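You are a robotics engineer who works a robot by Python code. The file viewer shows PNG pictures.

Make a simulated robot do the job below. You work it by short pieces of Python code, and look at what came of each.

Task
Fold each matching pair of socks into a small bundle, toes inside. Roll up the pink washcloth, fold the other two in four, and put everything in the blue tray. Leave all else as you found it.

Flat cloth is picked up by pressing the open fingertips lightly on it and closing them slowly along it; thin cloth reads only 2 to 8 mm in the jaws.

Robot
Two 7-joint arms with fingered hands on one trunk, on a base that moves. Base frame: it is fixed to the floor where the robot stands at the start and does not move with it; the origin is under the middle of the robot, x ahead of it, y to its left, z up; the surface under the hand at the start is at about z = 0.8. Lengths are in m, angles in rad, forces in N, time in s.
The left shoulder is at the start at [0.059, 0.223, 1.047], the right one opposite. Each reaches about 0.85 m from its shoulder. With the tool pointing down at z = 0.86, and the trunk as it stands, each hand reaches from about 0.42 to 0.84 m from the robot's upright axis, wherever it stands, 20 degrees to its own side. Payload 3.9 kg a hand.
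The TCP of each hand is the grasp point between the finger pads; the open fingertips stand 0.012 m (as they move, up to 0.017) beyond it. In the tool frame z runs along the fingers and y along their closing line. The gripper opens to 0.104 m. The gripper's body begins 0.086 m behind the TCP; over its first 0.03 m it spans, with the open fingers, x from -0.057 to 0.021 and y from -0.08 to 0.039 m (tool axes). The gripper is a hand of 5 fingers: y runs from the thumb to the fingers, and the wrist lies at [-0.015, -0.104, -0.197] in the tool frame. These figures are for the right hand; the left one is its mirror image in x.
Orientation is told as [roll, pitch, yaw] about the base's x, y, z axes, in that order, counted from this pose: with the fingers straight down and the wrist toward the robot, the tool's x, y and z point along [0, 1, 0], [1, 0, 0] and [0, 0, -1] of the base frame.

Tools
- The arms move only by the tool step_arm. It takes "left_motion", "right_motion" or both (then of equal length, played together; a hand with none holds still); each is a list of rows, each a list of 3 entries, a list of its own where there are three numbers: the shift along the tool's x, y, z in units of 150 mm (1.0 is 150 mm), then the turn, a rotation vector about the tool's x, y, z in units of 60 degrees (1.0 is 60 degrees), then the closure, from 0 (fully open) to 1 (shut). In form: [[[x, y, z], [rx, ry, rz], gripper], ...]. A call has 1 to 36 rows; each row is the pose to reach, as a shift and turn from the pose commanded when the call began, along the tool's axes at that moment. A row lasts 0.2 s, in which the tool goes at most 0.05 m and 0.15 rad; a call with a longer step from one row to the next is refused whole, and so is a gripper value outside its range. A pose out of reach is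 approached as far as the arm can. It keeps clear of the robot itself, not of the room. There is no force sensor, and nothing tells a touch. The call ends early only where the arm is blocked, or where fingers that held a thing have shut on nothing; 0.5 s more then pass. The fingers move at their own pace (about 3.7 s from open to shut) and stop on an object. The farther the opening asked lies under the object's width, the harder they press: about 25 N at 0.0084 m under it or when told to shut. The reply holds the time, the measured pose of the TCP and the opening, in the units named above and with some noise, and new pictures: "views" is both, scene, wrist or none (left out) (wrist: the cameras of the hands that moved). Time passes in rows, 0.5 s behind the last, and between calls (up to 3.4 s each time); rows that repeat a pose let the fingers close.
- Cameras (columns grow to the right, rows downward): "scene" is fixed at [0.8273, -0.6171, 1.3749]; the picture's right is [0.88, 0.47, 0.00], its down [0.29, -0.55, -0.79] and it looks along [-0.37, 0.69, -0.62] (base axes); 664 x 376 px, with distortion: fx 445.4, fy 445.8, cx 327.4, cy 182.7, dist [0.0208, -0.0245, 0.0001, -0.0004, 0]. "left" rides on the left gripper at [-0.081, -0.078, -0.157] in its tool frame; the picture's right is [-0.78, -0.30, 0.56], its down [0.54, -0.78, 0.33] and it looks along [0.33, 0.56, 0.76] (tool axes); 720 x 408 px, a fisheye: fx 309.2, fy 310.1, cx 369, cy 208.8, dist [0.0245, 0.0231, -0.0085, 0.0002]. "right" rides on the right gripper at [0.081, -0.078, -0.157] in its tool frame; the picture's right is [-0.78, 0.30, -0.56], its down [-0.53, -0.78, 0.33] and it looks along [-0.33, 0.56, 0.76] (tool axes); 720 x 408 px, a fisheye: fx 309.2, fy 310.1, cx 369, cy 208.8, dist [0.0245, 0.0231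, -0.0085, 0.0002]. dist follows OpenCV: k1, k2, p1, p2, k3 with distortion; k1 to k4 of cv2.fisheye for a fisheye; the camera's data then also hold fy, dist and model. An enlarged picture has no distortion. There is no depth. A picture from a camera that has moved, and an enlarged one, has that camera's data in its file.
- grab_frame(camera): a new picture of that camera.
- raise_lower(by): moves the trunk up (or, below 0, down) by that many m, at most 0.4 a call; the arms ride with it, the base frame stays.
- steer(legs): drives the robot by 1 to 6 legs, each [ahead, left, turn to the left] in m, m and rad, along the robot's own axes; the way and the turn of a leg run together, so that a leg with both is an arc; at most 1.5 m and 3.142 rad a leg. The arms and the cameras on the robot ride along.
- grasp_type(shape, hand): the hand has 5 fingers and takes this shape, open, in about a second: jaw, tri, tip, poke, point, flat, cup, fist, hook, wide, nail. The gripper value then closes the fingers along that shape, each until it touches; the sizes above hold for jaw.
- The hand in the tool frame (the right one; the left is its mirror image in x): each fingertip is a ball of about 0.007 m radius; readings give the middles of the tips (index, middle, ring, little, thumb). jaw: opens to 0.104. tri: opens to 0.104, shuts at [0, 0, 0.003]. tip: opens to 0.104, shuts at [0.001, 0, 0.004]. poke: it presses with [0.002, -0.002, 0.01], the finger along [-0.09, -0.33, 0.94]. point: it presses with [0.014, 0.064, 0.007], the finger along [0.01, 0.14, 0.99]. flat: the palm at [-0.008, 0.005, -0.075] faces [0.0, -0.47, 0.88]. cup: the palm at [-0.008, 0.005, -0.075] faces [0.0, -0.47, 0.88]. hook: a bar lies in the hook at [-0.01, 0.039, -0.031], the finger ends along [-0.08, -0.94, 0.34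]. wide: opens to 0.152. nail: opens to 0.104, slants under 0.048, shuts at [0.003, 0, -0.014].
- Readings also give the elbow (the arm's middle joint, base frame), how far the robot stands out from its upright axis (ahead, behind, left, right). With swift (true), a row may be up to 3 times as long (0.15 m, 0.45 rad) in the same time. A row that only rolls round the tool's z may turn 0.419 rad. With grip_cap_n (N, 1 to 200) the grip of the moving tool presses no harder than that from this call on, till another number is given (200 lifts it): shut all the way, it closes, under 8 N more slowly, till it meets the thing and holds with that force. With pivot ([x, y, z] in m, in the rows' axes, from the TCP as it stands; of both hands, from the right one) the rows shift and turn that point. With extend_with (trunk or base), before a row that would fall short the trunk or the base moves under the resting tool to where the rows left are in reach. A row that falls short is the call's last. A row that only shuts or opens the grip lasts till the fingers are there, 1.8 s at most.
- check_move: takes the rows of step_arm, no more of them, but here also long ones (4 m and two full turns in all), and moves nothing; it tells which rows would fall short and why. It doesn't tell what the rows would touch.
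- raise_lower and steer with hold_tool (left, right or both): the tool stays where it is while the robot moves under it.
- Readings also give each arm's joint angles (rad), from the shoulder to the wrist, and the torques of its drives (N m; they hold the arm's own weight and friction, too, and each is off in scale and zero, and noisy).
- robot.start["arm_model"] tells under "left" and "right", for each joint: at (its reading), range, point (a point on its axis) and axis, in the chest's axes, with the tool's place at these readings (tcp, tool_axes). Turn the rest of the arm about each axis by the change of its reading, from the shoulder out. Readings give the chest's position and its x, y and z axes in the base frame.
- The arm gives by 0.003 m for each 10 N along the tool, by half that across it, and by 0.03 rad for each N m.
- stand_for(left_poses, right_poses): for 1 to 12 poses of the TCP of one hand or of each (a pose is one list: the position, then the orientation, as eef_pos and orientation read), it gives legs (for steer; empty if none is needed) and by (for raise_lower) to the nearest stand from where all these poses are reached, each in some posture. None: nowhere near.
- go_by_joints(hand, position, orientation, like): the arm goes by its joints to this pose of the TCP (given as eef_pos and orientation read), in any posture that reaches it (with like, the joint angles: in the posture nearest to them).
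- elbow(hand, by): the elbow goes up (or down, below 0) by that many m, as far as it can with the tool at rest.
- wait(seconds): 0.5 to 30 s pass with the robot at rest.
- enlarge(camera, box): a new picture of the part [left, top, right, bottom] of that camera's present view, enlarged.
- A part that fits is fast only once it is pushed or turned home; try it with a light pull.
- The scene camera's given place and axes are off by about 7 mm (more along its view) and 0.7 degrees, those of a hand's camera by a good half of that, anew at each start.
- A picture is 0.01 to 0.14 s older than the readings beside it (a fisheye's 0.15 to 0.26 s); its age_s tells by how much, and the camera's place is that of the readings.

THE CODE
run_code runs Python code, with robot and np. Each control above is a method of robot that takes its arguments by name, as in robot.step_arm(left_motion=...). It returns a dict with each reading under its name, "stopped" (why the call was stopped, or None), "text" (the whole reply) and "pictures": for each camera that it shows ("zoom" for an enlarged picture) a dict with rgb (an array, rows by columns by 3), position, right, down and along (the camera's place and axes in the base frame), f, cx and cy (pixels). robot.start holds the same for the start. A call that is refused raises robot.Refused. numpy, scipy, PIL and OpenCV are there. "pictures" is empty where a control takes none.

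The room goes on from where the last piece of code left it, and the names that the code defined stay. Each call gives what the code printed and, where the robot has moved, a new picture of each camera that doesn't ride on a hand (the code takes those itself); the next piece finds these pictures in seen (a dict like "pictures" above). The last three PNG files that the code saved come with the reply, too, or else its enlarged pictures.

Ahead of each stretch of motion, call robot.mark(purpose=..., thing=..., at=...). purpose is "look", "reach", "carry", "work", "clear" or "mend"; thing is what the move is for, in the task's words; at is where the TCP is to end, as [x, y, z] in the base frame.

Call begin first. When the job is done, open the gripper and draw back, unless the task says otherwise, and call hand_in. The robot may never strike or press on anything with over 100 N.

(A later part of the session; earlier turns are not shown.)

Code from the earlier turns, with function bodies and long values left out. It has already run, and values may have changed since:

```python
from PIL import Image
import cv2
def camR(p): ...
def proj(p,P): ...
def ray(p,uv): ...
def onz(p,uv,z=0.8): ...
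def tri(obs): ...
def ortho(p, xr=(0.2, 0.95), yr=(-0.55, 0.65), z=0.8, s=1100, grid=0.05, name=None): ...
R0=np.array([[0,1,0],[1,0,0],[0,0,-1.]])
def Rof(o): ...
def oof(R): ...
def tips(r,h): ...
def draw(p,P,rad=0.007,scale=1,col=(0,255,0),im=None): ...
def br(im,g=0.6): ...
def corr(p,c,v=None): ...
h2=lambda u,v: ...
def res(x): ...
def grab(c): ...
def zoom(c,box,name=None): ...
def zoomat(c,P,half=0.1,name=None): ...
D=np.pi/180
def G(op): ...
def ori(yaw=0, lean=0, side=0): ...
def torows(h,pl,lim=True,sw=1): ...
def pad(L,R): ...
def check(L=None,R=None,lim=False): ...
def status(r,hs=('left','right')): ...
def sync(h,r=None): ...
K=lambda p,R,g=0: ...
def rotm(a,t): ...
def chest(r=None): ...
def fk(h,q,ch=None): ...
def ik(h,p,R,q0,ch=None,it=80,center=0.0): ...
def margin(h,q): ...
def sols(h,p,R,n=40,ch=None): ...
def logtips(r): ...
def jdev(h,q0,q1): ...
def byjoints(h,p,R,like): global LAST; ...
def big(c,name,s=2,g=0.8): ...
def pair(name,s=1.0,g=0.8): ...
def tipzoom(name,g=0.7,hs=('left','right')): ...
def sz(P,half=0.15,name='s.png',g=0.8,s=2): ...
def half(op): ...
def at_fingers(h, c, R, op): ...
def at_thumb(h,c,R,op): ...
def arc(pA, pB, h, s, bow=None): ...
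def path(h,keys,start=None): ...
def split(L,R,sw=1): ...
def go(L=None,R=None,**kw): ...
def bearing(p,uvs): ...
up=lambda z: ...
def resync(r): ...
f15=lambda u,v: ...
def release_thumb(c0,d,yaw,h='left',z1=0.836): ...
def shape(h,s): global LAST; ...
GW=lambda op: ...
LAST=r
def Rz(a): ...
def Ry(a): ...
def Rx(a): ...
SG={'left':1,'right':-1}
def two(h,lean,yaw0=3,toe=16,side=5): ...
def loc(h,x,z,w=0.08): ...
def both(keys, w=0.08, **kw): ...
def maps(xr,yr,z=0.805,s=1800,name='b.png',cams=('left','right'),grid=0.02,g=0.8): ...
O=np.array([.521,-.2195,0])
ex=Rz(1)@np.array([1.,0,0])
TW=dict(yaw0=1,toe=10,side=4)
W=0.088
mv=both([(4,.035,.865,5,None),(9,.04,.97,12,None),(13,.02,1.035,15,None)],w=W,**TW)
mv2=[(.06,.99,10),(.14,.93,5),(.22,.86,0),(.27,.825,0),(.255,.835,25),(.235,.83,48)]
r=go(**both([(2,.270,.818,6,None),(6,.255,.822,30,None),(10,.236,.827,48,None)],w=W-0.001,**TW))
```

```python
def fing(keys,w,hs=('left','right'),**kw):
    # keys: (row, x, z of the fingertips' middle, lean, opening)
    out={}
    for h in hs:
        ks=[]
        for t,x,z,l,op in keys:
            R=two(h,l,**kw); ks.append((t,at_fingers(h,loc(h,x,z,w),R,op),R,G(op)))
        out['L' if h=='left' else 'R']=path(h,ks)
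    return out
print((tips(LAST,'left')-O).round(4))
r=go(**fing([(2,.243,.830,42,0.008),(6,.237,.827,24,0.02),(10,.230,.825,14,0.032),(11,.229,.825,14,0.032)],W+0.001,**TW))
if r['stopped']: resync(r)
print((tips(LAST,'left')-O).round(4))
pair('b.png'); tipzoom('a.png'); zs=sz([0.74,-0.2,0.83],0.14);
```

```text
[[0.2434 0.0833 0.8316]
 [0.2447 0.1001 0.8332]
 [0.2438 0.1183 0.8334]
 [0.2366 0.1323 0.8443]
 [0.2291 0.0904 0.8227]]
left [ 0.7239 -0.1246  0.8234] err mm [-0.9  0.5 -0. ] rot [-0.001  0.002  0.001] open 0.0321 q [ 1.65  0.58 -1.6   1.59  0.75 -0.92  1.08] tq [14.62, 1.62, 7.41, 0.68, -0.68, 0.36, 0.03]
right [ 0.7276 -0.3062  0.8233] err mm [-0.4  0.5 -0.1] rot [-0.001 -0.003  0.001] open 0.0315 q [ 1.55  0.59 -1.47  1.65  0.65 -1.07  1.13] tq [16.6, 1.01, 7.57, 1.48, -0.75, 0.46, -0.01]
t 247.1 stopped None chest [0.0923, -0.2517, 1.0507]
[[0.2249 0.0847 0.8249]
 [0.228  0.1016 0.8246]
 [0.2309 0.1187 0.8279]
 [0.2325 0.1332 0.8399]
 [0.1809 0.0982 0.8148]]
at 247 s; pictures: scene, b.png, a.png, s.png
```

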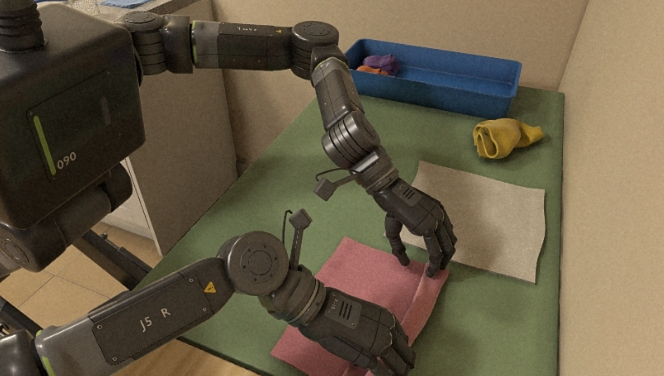

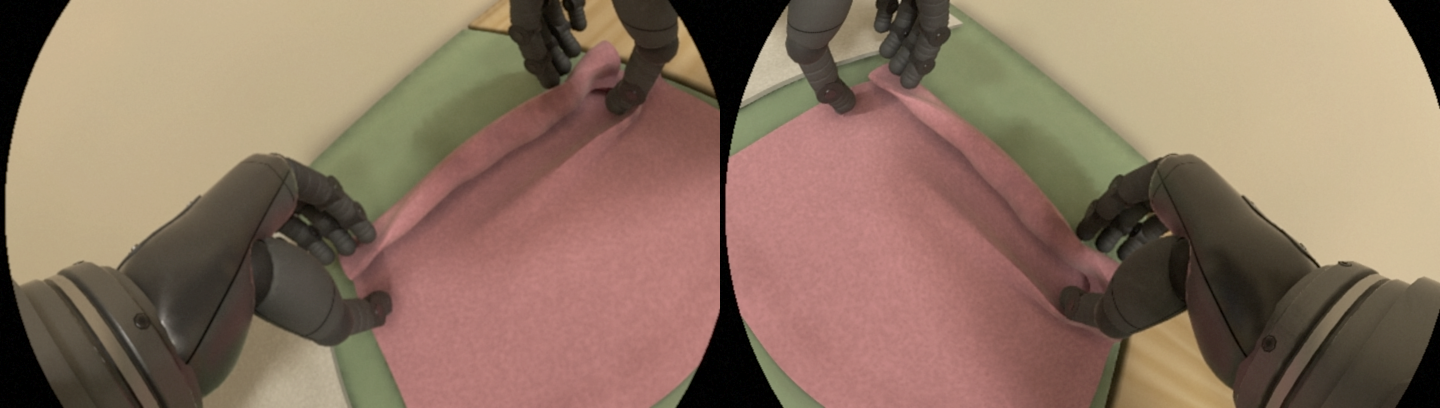

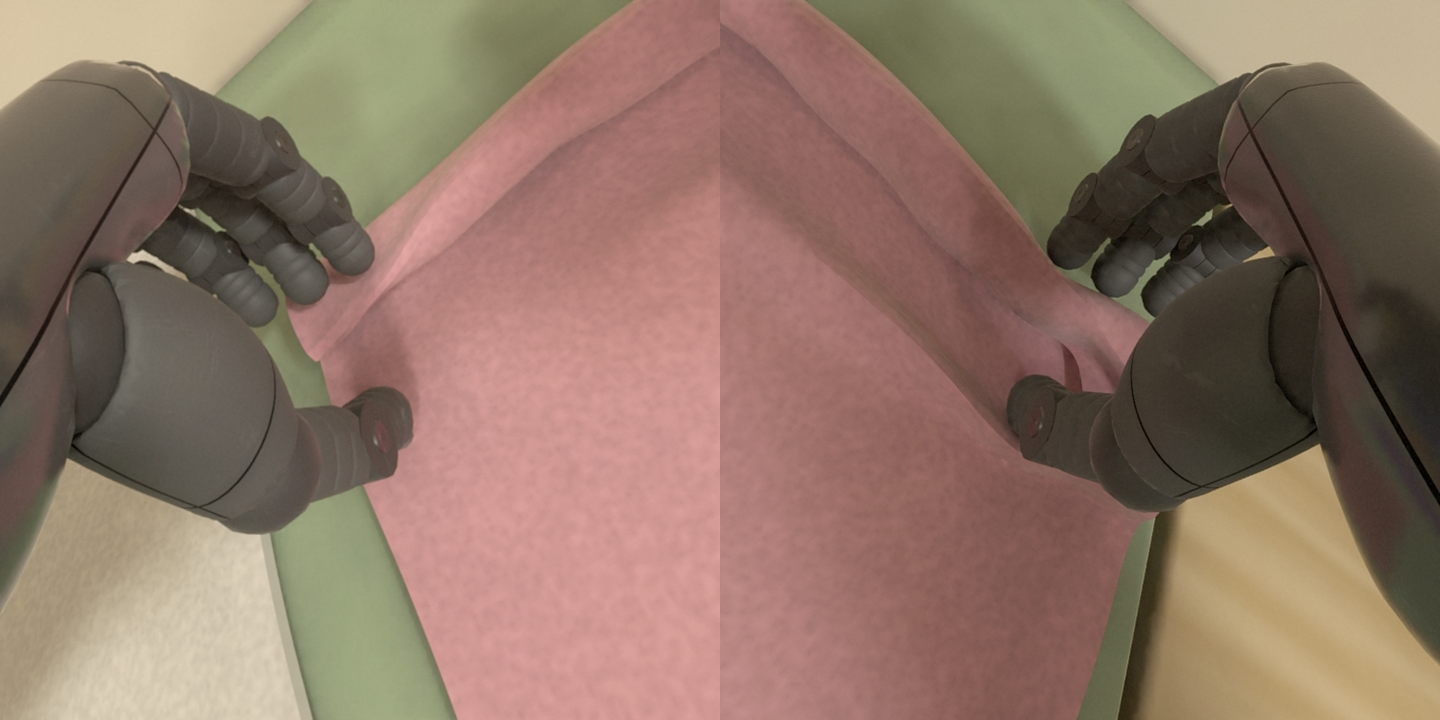

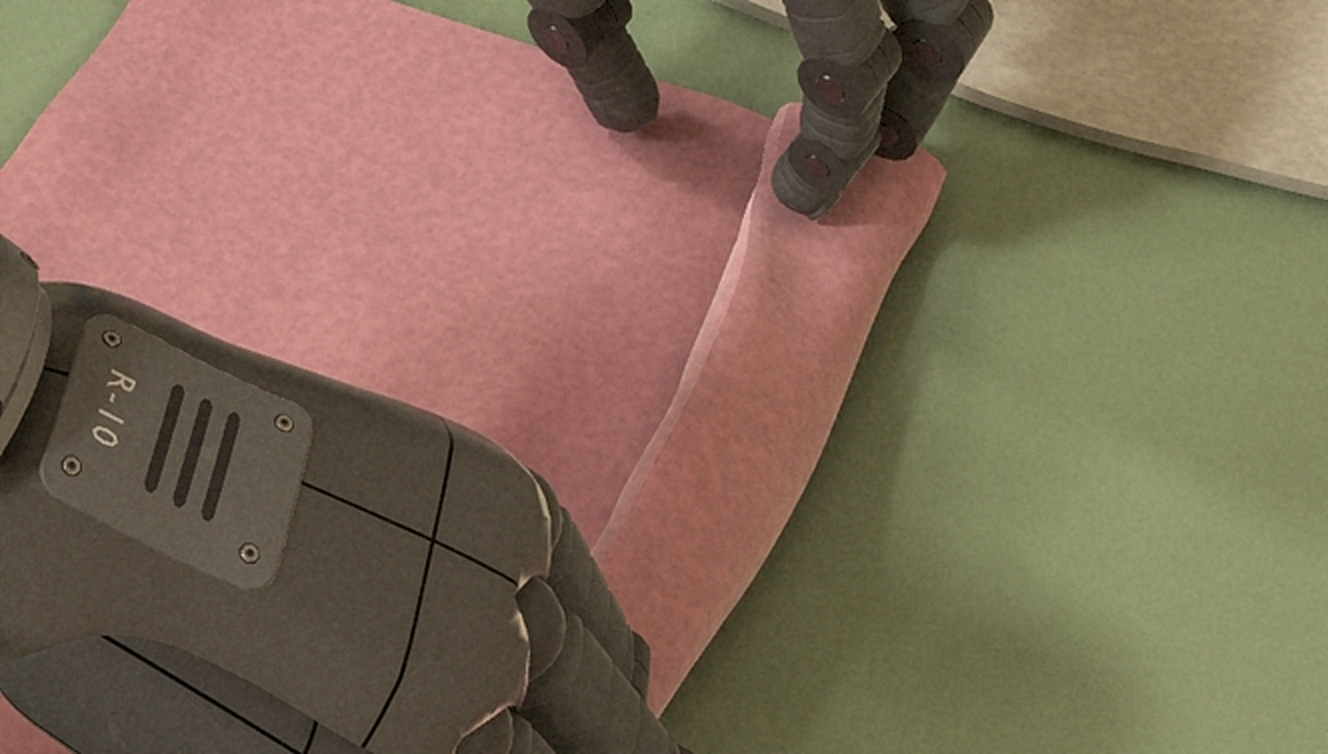

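```python
a=zoom('left',[500,10,680,150]); b=zoom('right',[290,190,470,370])
Image.fromarray(br(np.hstack([a['rgb'],b['rgb']]),0.7)).save('a.png')
c=zoom('scene',[260,230,480,376]); Image.fromarray(cv2.resize(br(c['rgb'],0.8),None,fx=2,fy=2,interpolation=cv2.INTER_CUBIC)).save('s.png')
print((tips(LAST,'right')-O).round(4))
```

```text
[[ 0.2283 -0.0761  0.8248]
 [ 0.2319 -0.0921  0.8246]
 [ 0.2351 -0.1101  0.8282]
 [ 0.2379 -0.124   0.8404]
 [ 0.1847 -0.0911  0.8147]]
at 247 s; pictures: a.png, s.png
```

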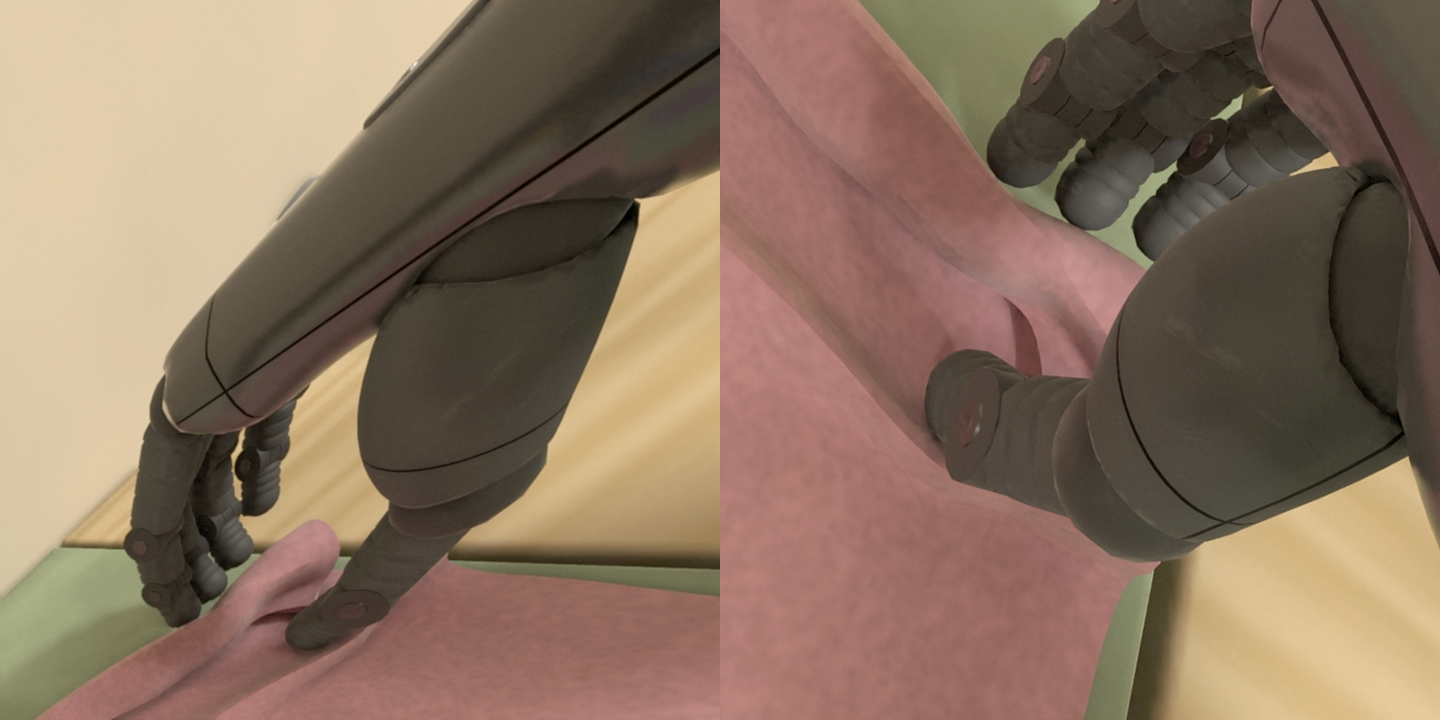

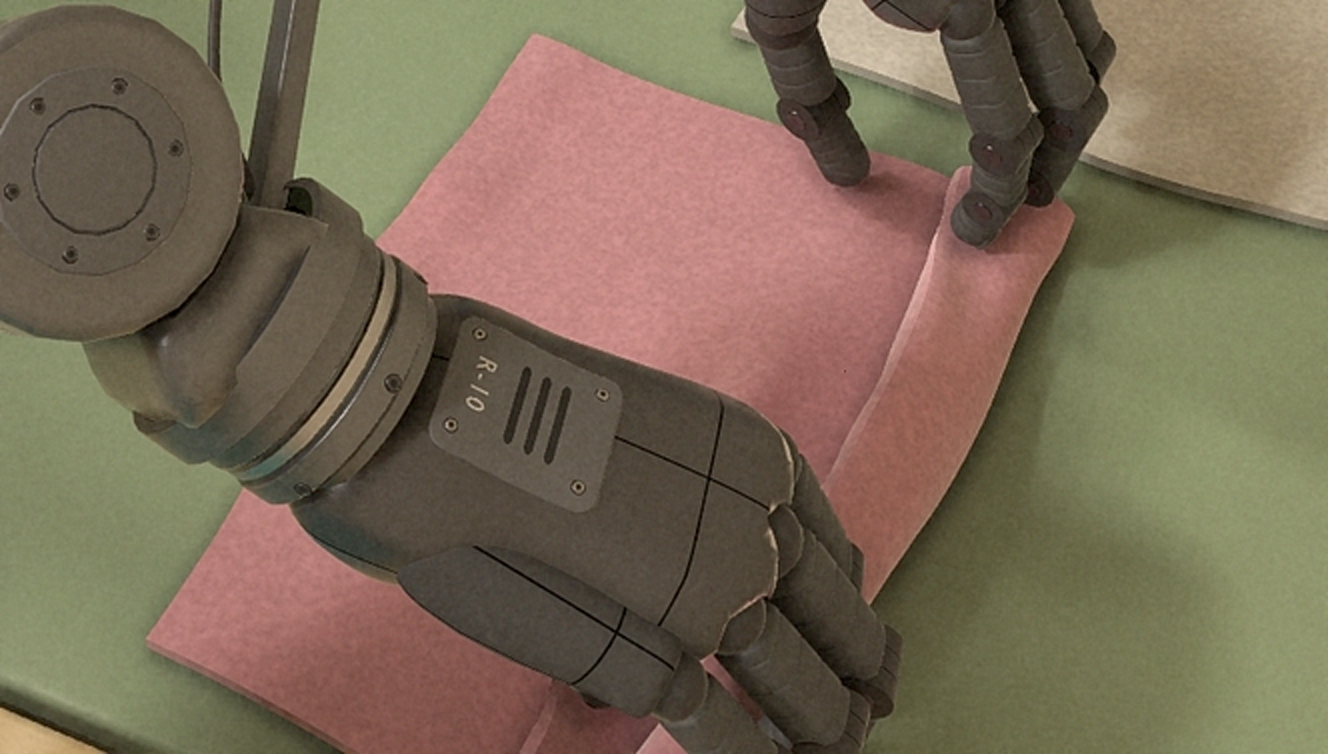

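```python
R1=two('right',14,**TW); t0=O+np.array([.185,-.091,0])
robot.mark(purpose='mend',thing='pink washcloth',at=list(at_thumb('right',t0+0.028*ex+up(.82),R1,0.032)))
r=go(R=path('right',[(2,at_thumb('right',t0+up(.8095),R1,0.032),None,None),(8,at_thumb('right',t0+0.027*ex+up(.8095),R1,0.032),None,None),(12,at_thumb('right',t0+0.024*ex+up(.826),two('right',0,**TW),0.032),two('right',0,**TW),None)]))
print((tips(LAST,'right')-O).round(4))
pair('b.png'); a=zoom('left',[480,10,660,150]); b=zoom('right',[270,170,490,390])
Image.fromarray(br(np.hstack([a['rgb'],b['rgb']]),0.7)).save('a.png')
c=zoom('scene',[260,230,480,376]); Image.fromarray(cv2.resize(br(c['rgb'],0.8),None,fx=2,fy=2,interpolation=cv2.INTER_CUBIC)).save('s.png')
```

```text
right [ 0.7526 -0.3053  0.8296] err mm [-0.2  0.6  0.6] rot [-0.004  0.001  0.004] open 0.0316 q [ 1.63  0.46 -1.44  1.31  1.04 -1.11  0.82] tq [18.4, 0.8, 7.41, 1.37, -0.5, 0.66, 0.01]
t 250.0 stopped None chest [0.0924, -0.2515, 1.0513]
[[ 0.2529 -0.0752  0.8257]
 [ 0.2564 -0.0912  0.8247]
 [ 0.2605 -0.1092  0.8276]
 [ 0.2662 -0.123   0.8388]
 [ 0.2082 -0.0903  0.8266]]
at 250 s; pictures: scene, b.png, a.png, s.png
```

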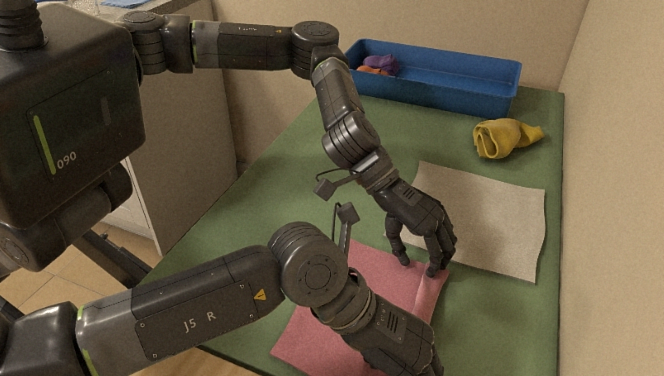

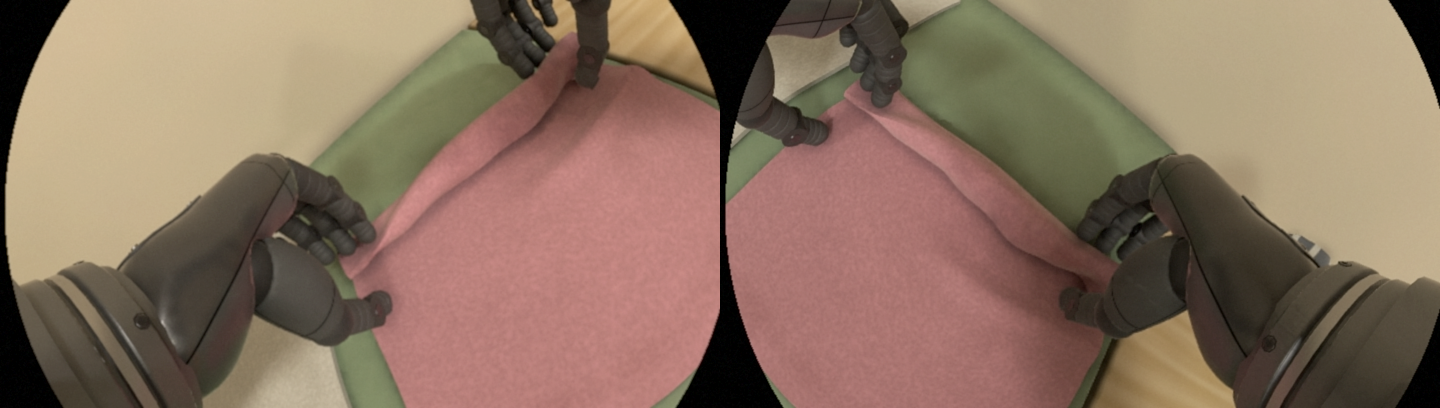

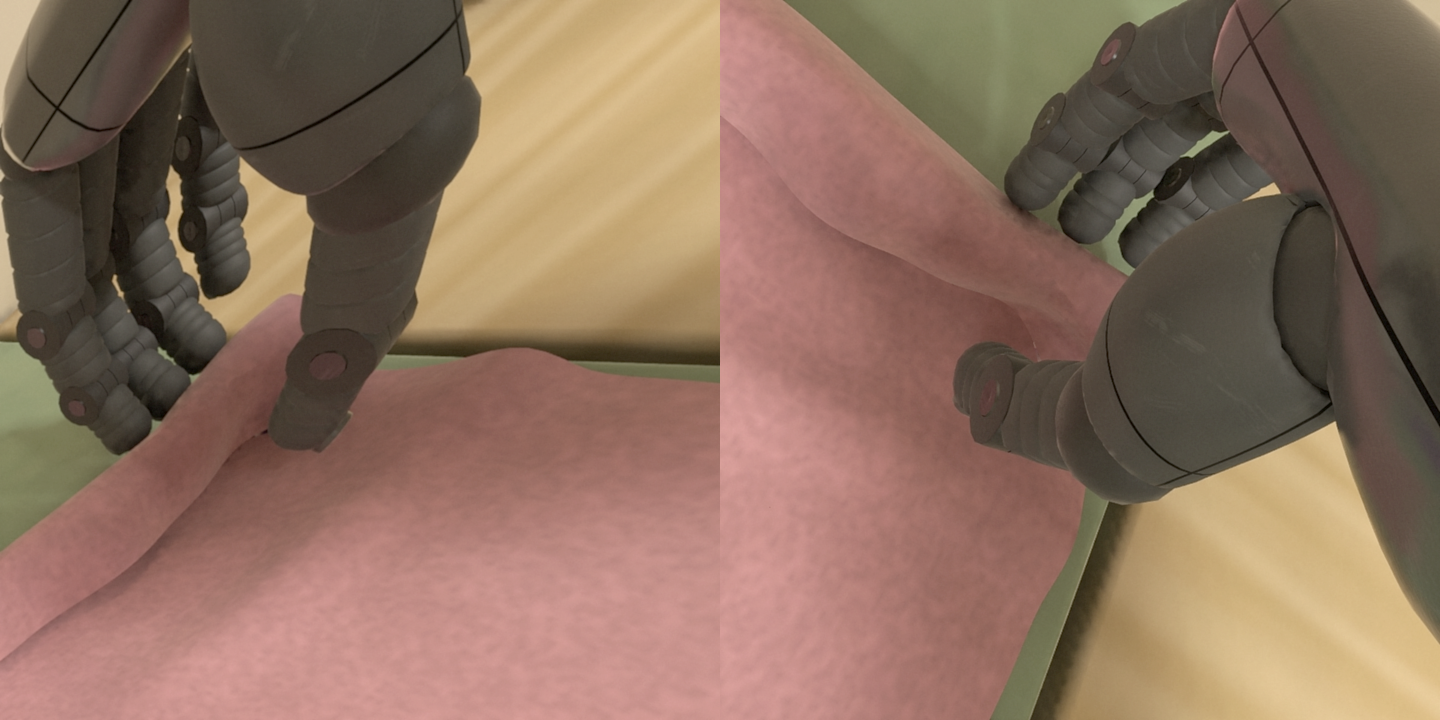

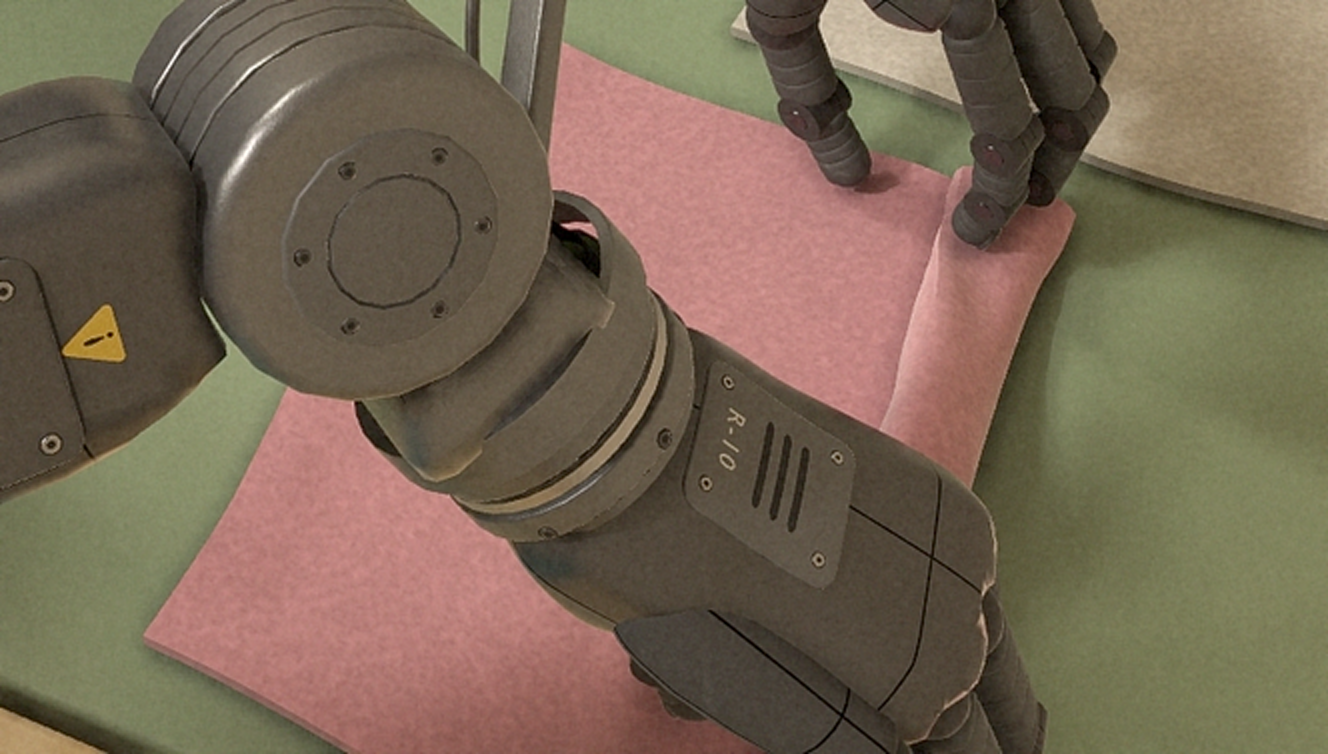

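```python
robot.mark(purpose='reach',thing='pink washcloth',at=list(loc('right',.20,.875,W)))
r=go(R=path('right',[(2,loc('right',.232,.852,W),None,None),(5,loc('right',.205,.875,W),two('right',15,**TW),None)]))
r=shape('right','flat')
a=zoom('left',[380,0,720,200]); b=grab('right')
Image.fromarray(br(a['rgb'],0.7)).save('a.png'); Image.fromarray(cv2.resize(br(b['rgb'],0.7),None,fx=2,fy=2)).save('b.png')
zs=zoom('scene',[240,190,540,376]); Image.fromarray(cv2.resize(br(zs['rgb'],0.7),None,fx=2,fy=2,interpolation=cv2.INTER_CUBIC)).save('s.png')
print((tips(LAST,'right')-O).round(4))
```

```text
right [ 0.7273 -0.3035  0.8745] err mm [-0.2  0.4 -0.5] rot [-0.003  0.002  0.   ] open 0.0316 q [ 1.66  0.59 -1.46  1.67  0.74 -1.12  1.1 ] tq [16.57, 0.9, 7.87, 0.94, -0.76, 0.37, -0.01]
t 251.6 stopped None chest [0.092, -0.2517, 1.0518]
flat 0.0959 [[0.0111, 0.0928, -0.0201], [-0.0117, 0.0998, -0.0132], [-0.0323, 0.0902, -0.0174], [-0.0533, 0.0687, -0.0293], [0.0463, 0.0528, -0.0466]]
[[ 0.2868 -0.057   0.9178]
 [ 0.2997 -0.0775  0.9124]
 [ 0.2938 -0.0998  0.9136]
 [ 0.2748 -0.1253  0.9193]
 [ 0.2353 -0.0321  0.934 ]]
at 253 s; pictures: scene, a.png, b.png, s.png
```

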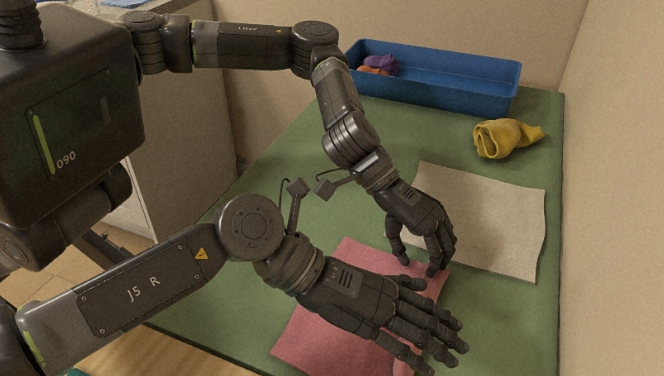

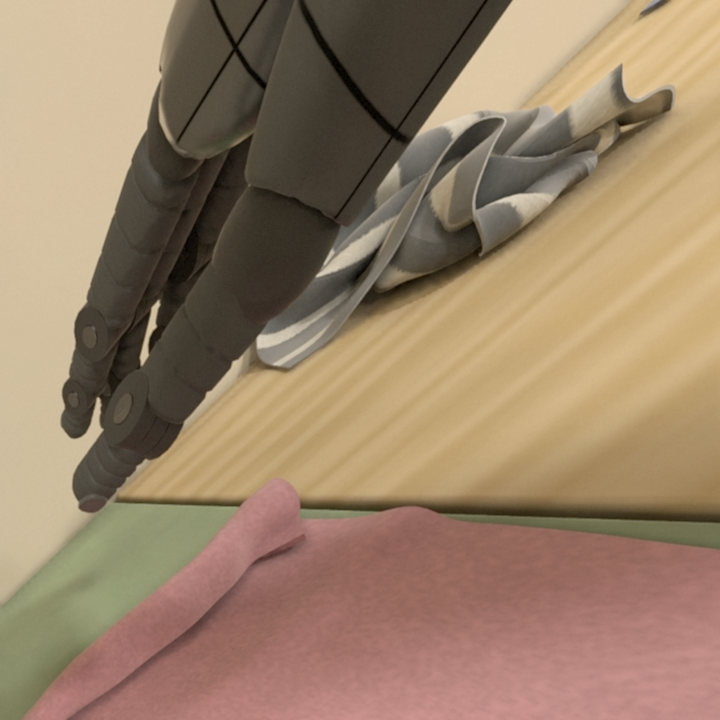

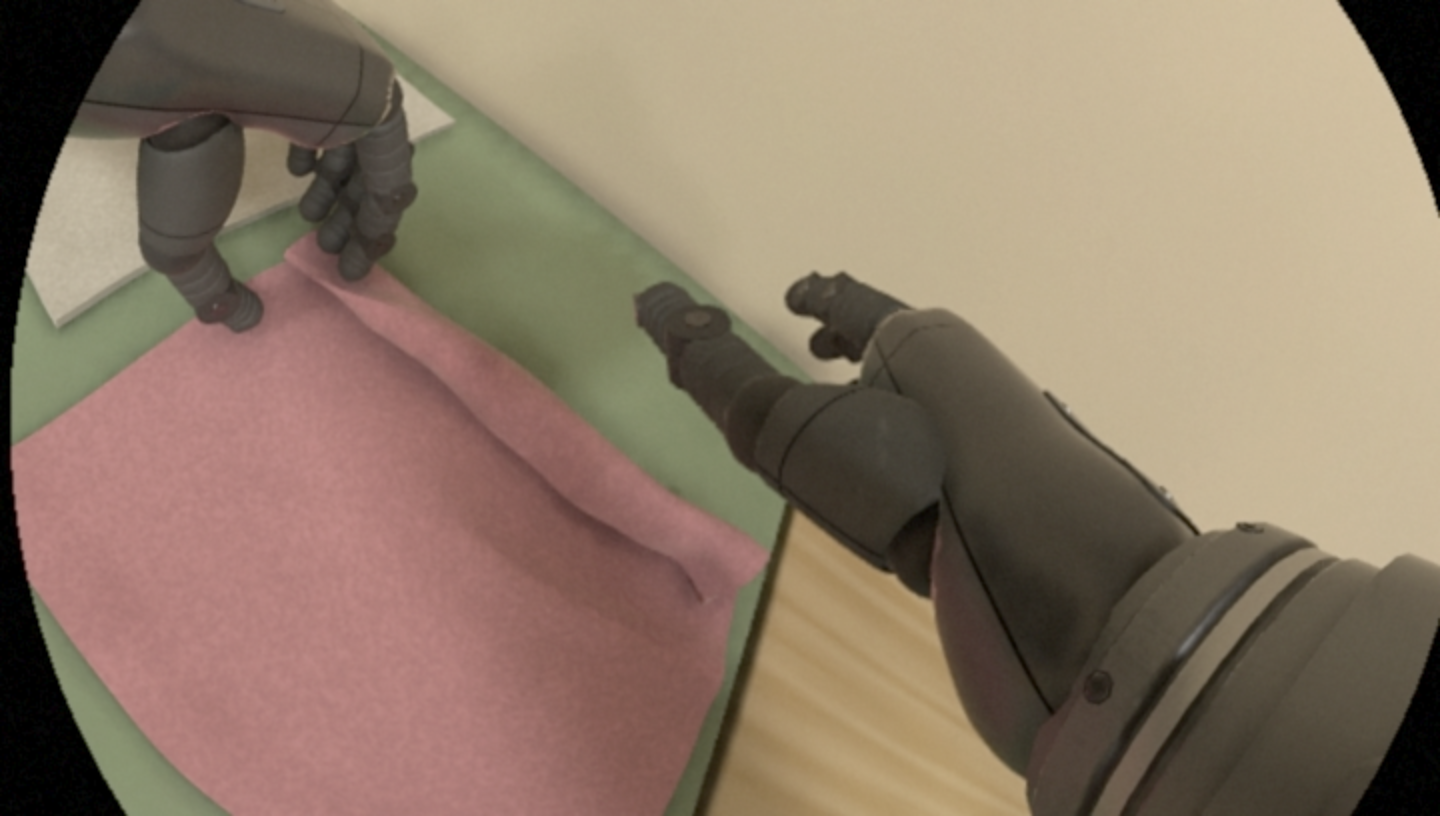

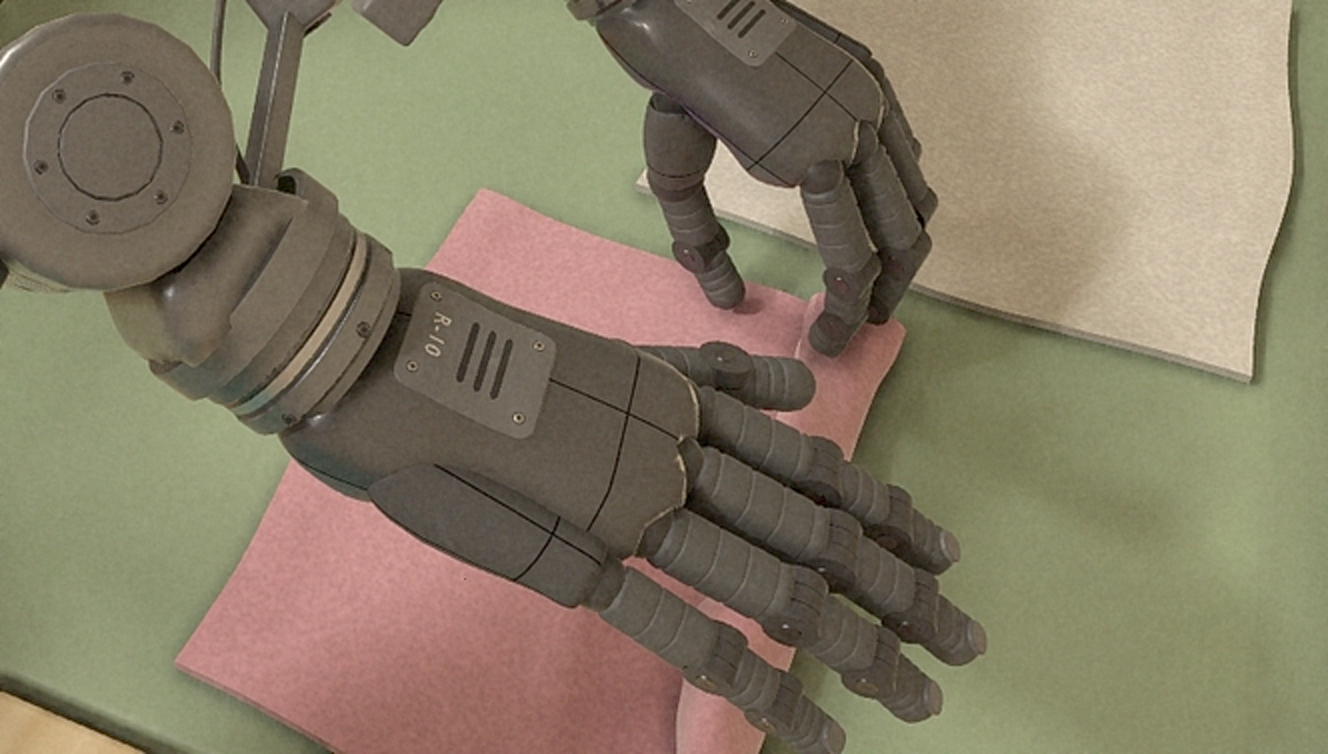

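```python
def planeview(p,o,a,b,ar,br_,s=3000,grid=0.02):
    W_=int((ar[1]-ar[0])*s); H_=int((br_[1]-br_[0])*s)
    A,B=np.meshgrid(ar[0]+np.arange(W_)/s,br_[1]-np.arange(H_)/s)
    uv=proj(p,o+A[...,None]*a+B[...,None]*b).astype(np.float32); im=br(cv2.remap(p['rgb'],uv[...,0],uv[...,1],cv2.INTER_CUBIC),0.65); ov=im.copy()
    for x in np.arange(np.ceil(ar[0]/grid-1e-6)*grid,ar[1],grid): cv2.line(ov,(int((x-ar[0])*s),0),(int((x-ar[0])*s),H_),(255,255,255),1)
    for y in np.arange(np.ceil(br_[0]/grid-1e-6)*grid,br_[1],grid): cv2.line(ov,(0,int((br_[1]-y)*s)),(W_,int((br_[1]-y)*s)),(255,255,255),1)
    im=cv2.addWeighted(im,.7,ov,.3,0)
    for x in np.arange(np.ceil(ar[0]/grid-1e-6)*grid,ar[1],grid): cv2.putText(im,f'{x:.2f}',(int((x-ar[0])*s)-16,H_-4),0,.42,(0,255,255),1,cv2.LINE_AA)
    for y in np.arange(np.ceil(br_[0]/grid-1e-6)*grid,br_[1],grid): cv2.putText(im,f'{y:.2f}',(2,int((br_[1]-y)*s)-2),0,.42,(255,255,0),1,cv2.LINE_AA)
    return im
pl=grab('left'); Rr=Rof(LAST['right_orientation']); pr_=np.array(LAST['right_eef_pos'])
fw=Rr@np.array([0,np.cos(28*D),np.sin(28*D)]); upv=Rr@np.array([0,np.sin(28*D),-np.cos(28*D)])
a=planeview(pl,pr_+Rr[:,0]*0.010,fw,upv,(-0.16,0.10),(0.02,0.13),s=4500,grid=0.01); b=planeview(pl,pr_+Rr[:,0]*0.03,fw,upv,(-0.16,0.10),(0.02,0.13),s=4500,grid=0.01)
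Image.fromarray(np.vstack([a,b])).save('a.png')
maps((0.55,0.83),(-0.38,-0.06),z=0.815,s=2200,cams=('left','right'))
```

```text
at 253 s; pictures: a.png, b.png
```

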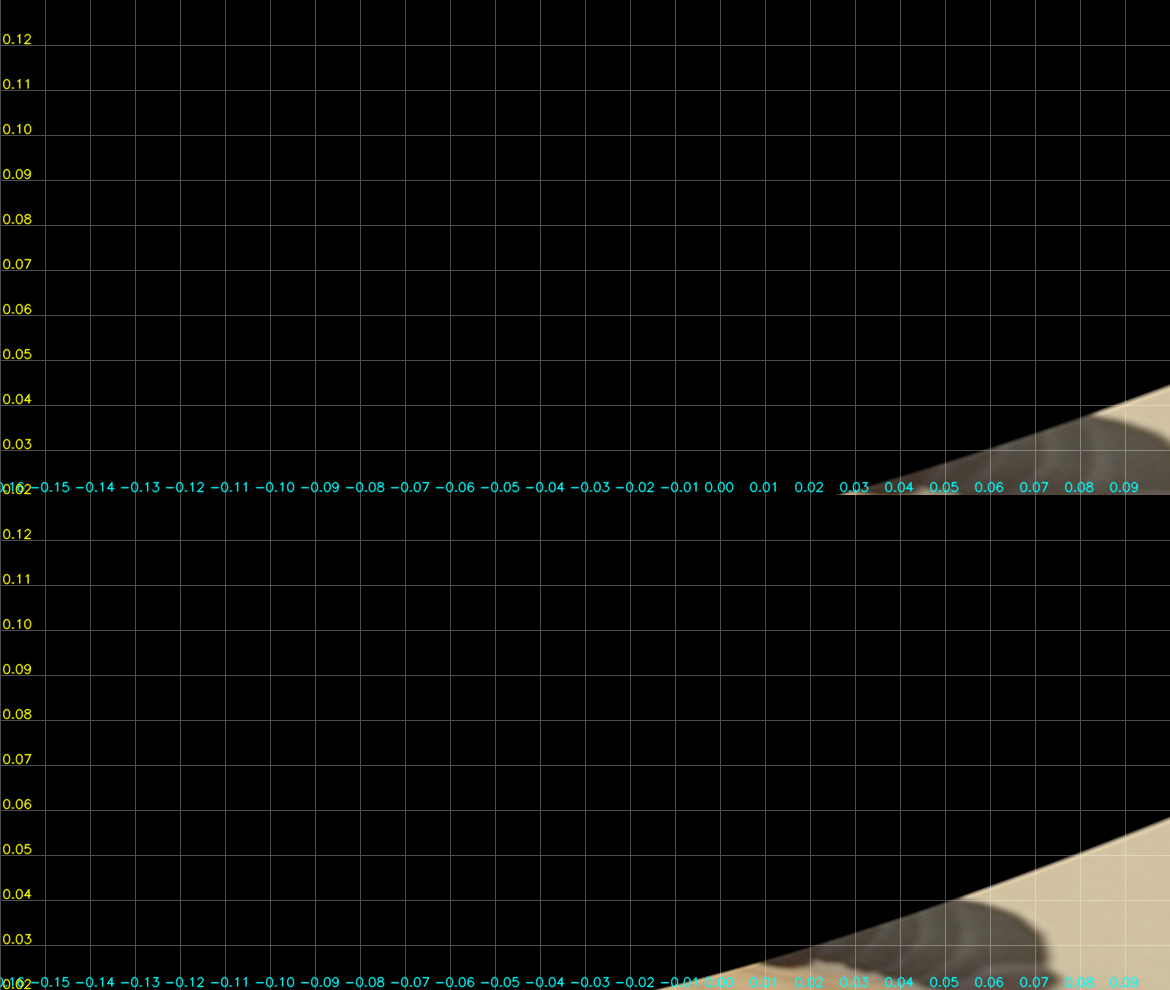

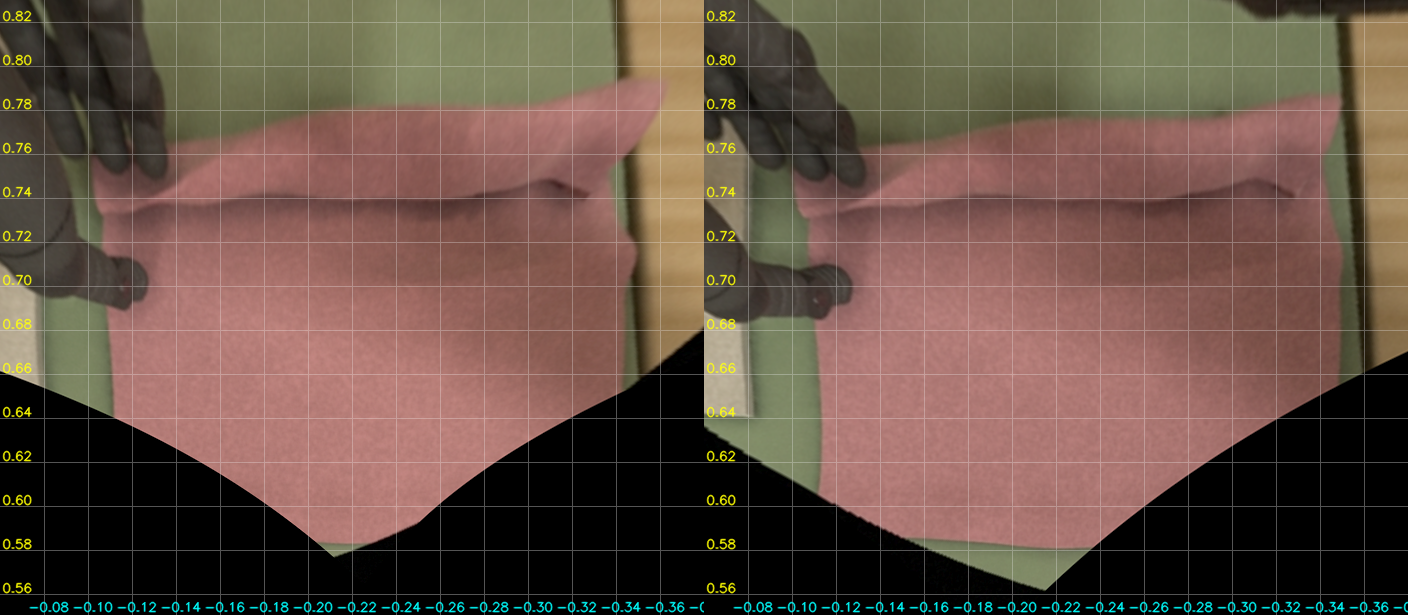

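```python
pz=zoom('left',[330,0,720,120]); Image.fromarray(br(pz['rgb'],0.6)).save('b.png')
a=planeview(pz,pr_+Rr[:,0]*0.010,fw,upv,(-0.16,0.10),(0.02,0.13),s=4500,grid=0.01); b=planeview(pz,pr_+Rr[:,0]*0.033,fw,upv,(-0.16,0.10),(0.02,0.13),s=4500,grid=0.01)
Image.fromarray(np.vstack([a,b])).save('a.png')
```

```text
at 253 s; pictures: b.png, a.png
```

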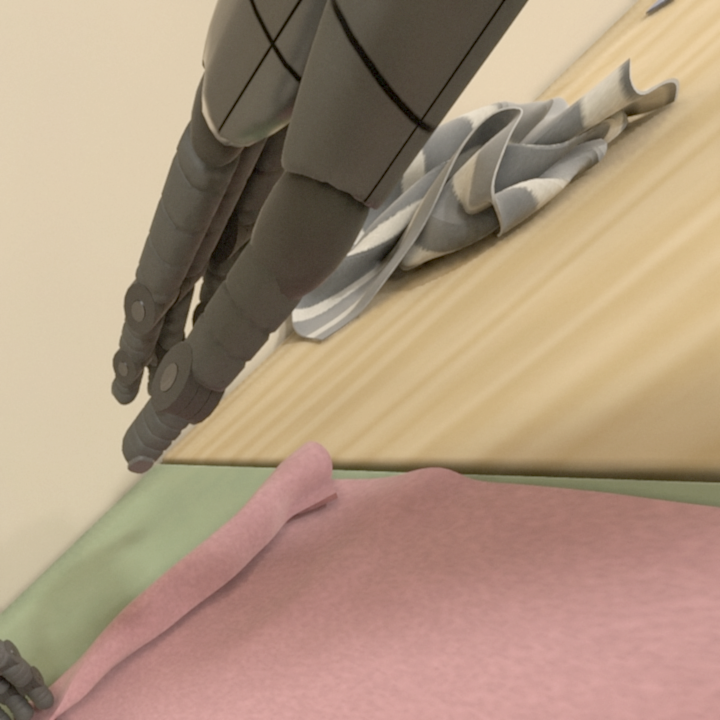

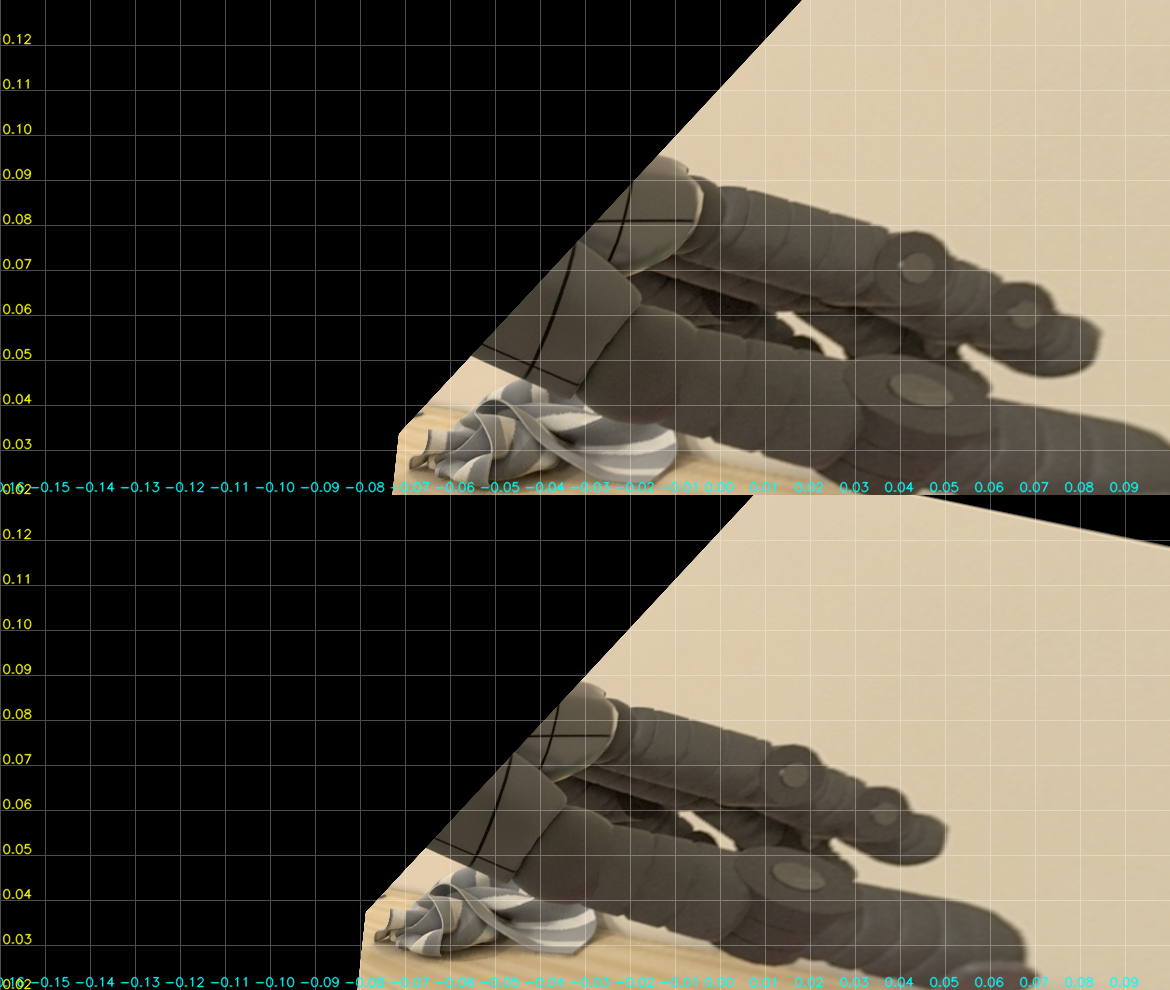

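```python
pr=grab('right')
for nme,obs in [('thumb tip',[(pz,(143,448)),(pr,h2(660,308)),(zs,h2(792,385))]),('thumb IP',[(pz,(187,385)),(pr,h2(700,340)),(zs,h2(722,370))]),('index tip',[(pz,(124,390)),(pr,h2(802,298)),(zs,h2(940,552))]),('thumb MCP',[(pz,(308,235)),(pr,h2(765,425))])]:
    X,e=tri(obs); d=X-pr_; print(nme,(Rr.T@d).round(4),'fw',(d@fw).round(4),'up',(d@upv).round(4),np.round(e,4))
print(draw(pz,tips(LAST,'right')).shape); Image.fromarray(br(draw(pz,tips(LAST,'right')),0.6)).save('a.png')
```

```text
thumb tip [ 0.0578  0.0422 -0.0201] fw 0.0278 up 0.0376 [0.0093 0.0023 0.0112]
thumb IP [ 0.0483  0.0248 -0.0383] fw 0.0039 up 0.0455 [0.0084 0.0018 0.0102]
index tip [ 0.0112  0.094  -0.0119] fw 0.0774 up 0.0546 [0.0033 0.0017 0.005 ]
thumb MCP [ 0.0316 -0.0059 -0.0598] fw -0.0333 up 0.05 [0.0017 0.0017]
(720, 720, 3)
at 253 s; pictures: a.png
```

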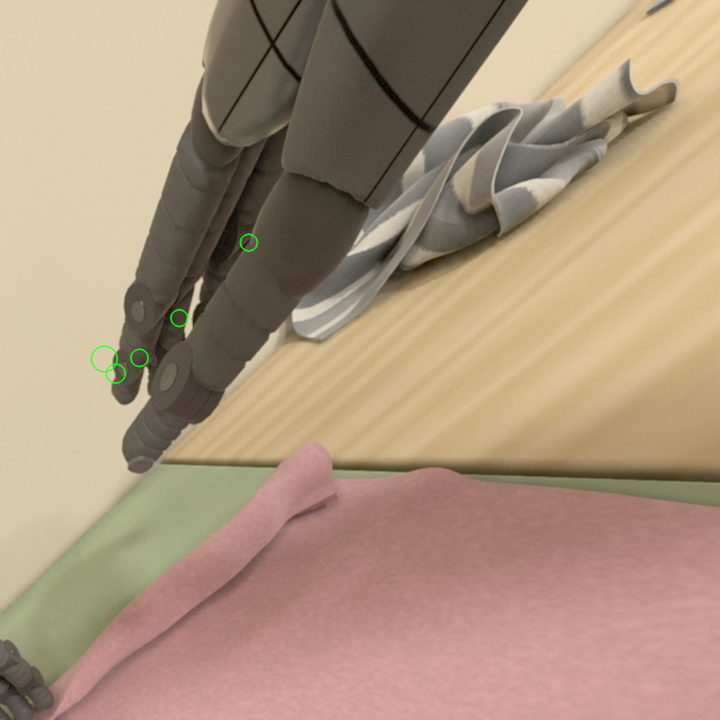

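```python
def flatR(h,lean,toe=15,yaw0=1): return Rz(yaw0-SG[h]*toe)@Ry(-lean)@R0
def under(xc,lean): return np.interp(xc,[-0.03,-0.01,0.02,0.04,0.06,0.08,0.1],[0.068,0.070,0.0645,0.061,0.056,0.0515,0.048])+xc*np.sin((lean-28)*D)
def flatP(h,xr,xc,zc,lean,w=0.078): return loc(h,xr-xc,zc-under(xc,lean),w)
robot.mark(purpose='reach',thing='pink washcloth',at=list(flatP('right',.237,.022,.826,25)))
r=go(R=path('right',[(5,flatP('right',.237,.022,.86,25),flatR('right',25),None),(9,flatP('right',.237,.022,.828,25),None,None)]))
print(r['right_fingertips']); print((tips(r,'right')-O).round(4))
pz=zoom('left',[380,0,720,240]); Image.fromarray(br(pz['rgb'],0.6)).save('a.png'); big('right','b.png'); zs=sz([0.72,-0.22,0.83],0.17);
```

```text
right [ 0.7364 -0.2936  0.7649] err mm [-0.9  0.1 -0.1] rot [-0.002 -0.     0.004] open 0.0959 q [ 1.4   0.59 -1.53  1.63  0.22 -0.86  1.32] tq [16.47, 1.3, 7.64, 2.08, -0.72, 0.3, -0.04]
t 254.8 stopped None chest [0.0918, -0.2517, 1.0517]
[[0.0119, 0.0958, -0.0259], [-0.0095, 0.1056, -0.02], [-0.0325, 0.0983, -0.0235], [-0.0545, 0.0759, -0.0365], [0.0397, 0.0571, -0.0467]]
[[ 0.2849 -0.0414  0.8288]
 [ 0.3018 -0.0587  0.8276]
 [ 0.3005 -0.0831  0.8278]
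 [ 0.2819 -0.1114  0.8301]
 [ 0.235  -0.0269  0.8313]]
at 255 s; pictures: scene, a.png, b.png, s.png
```

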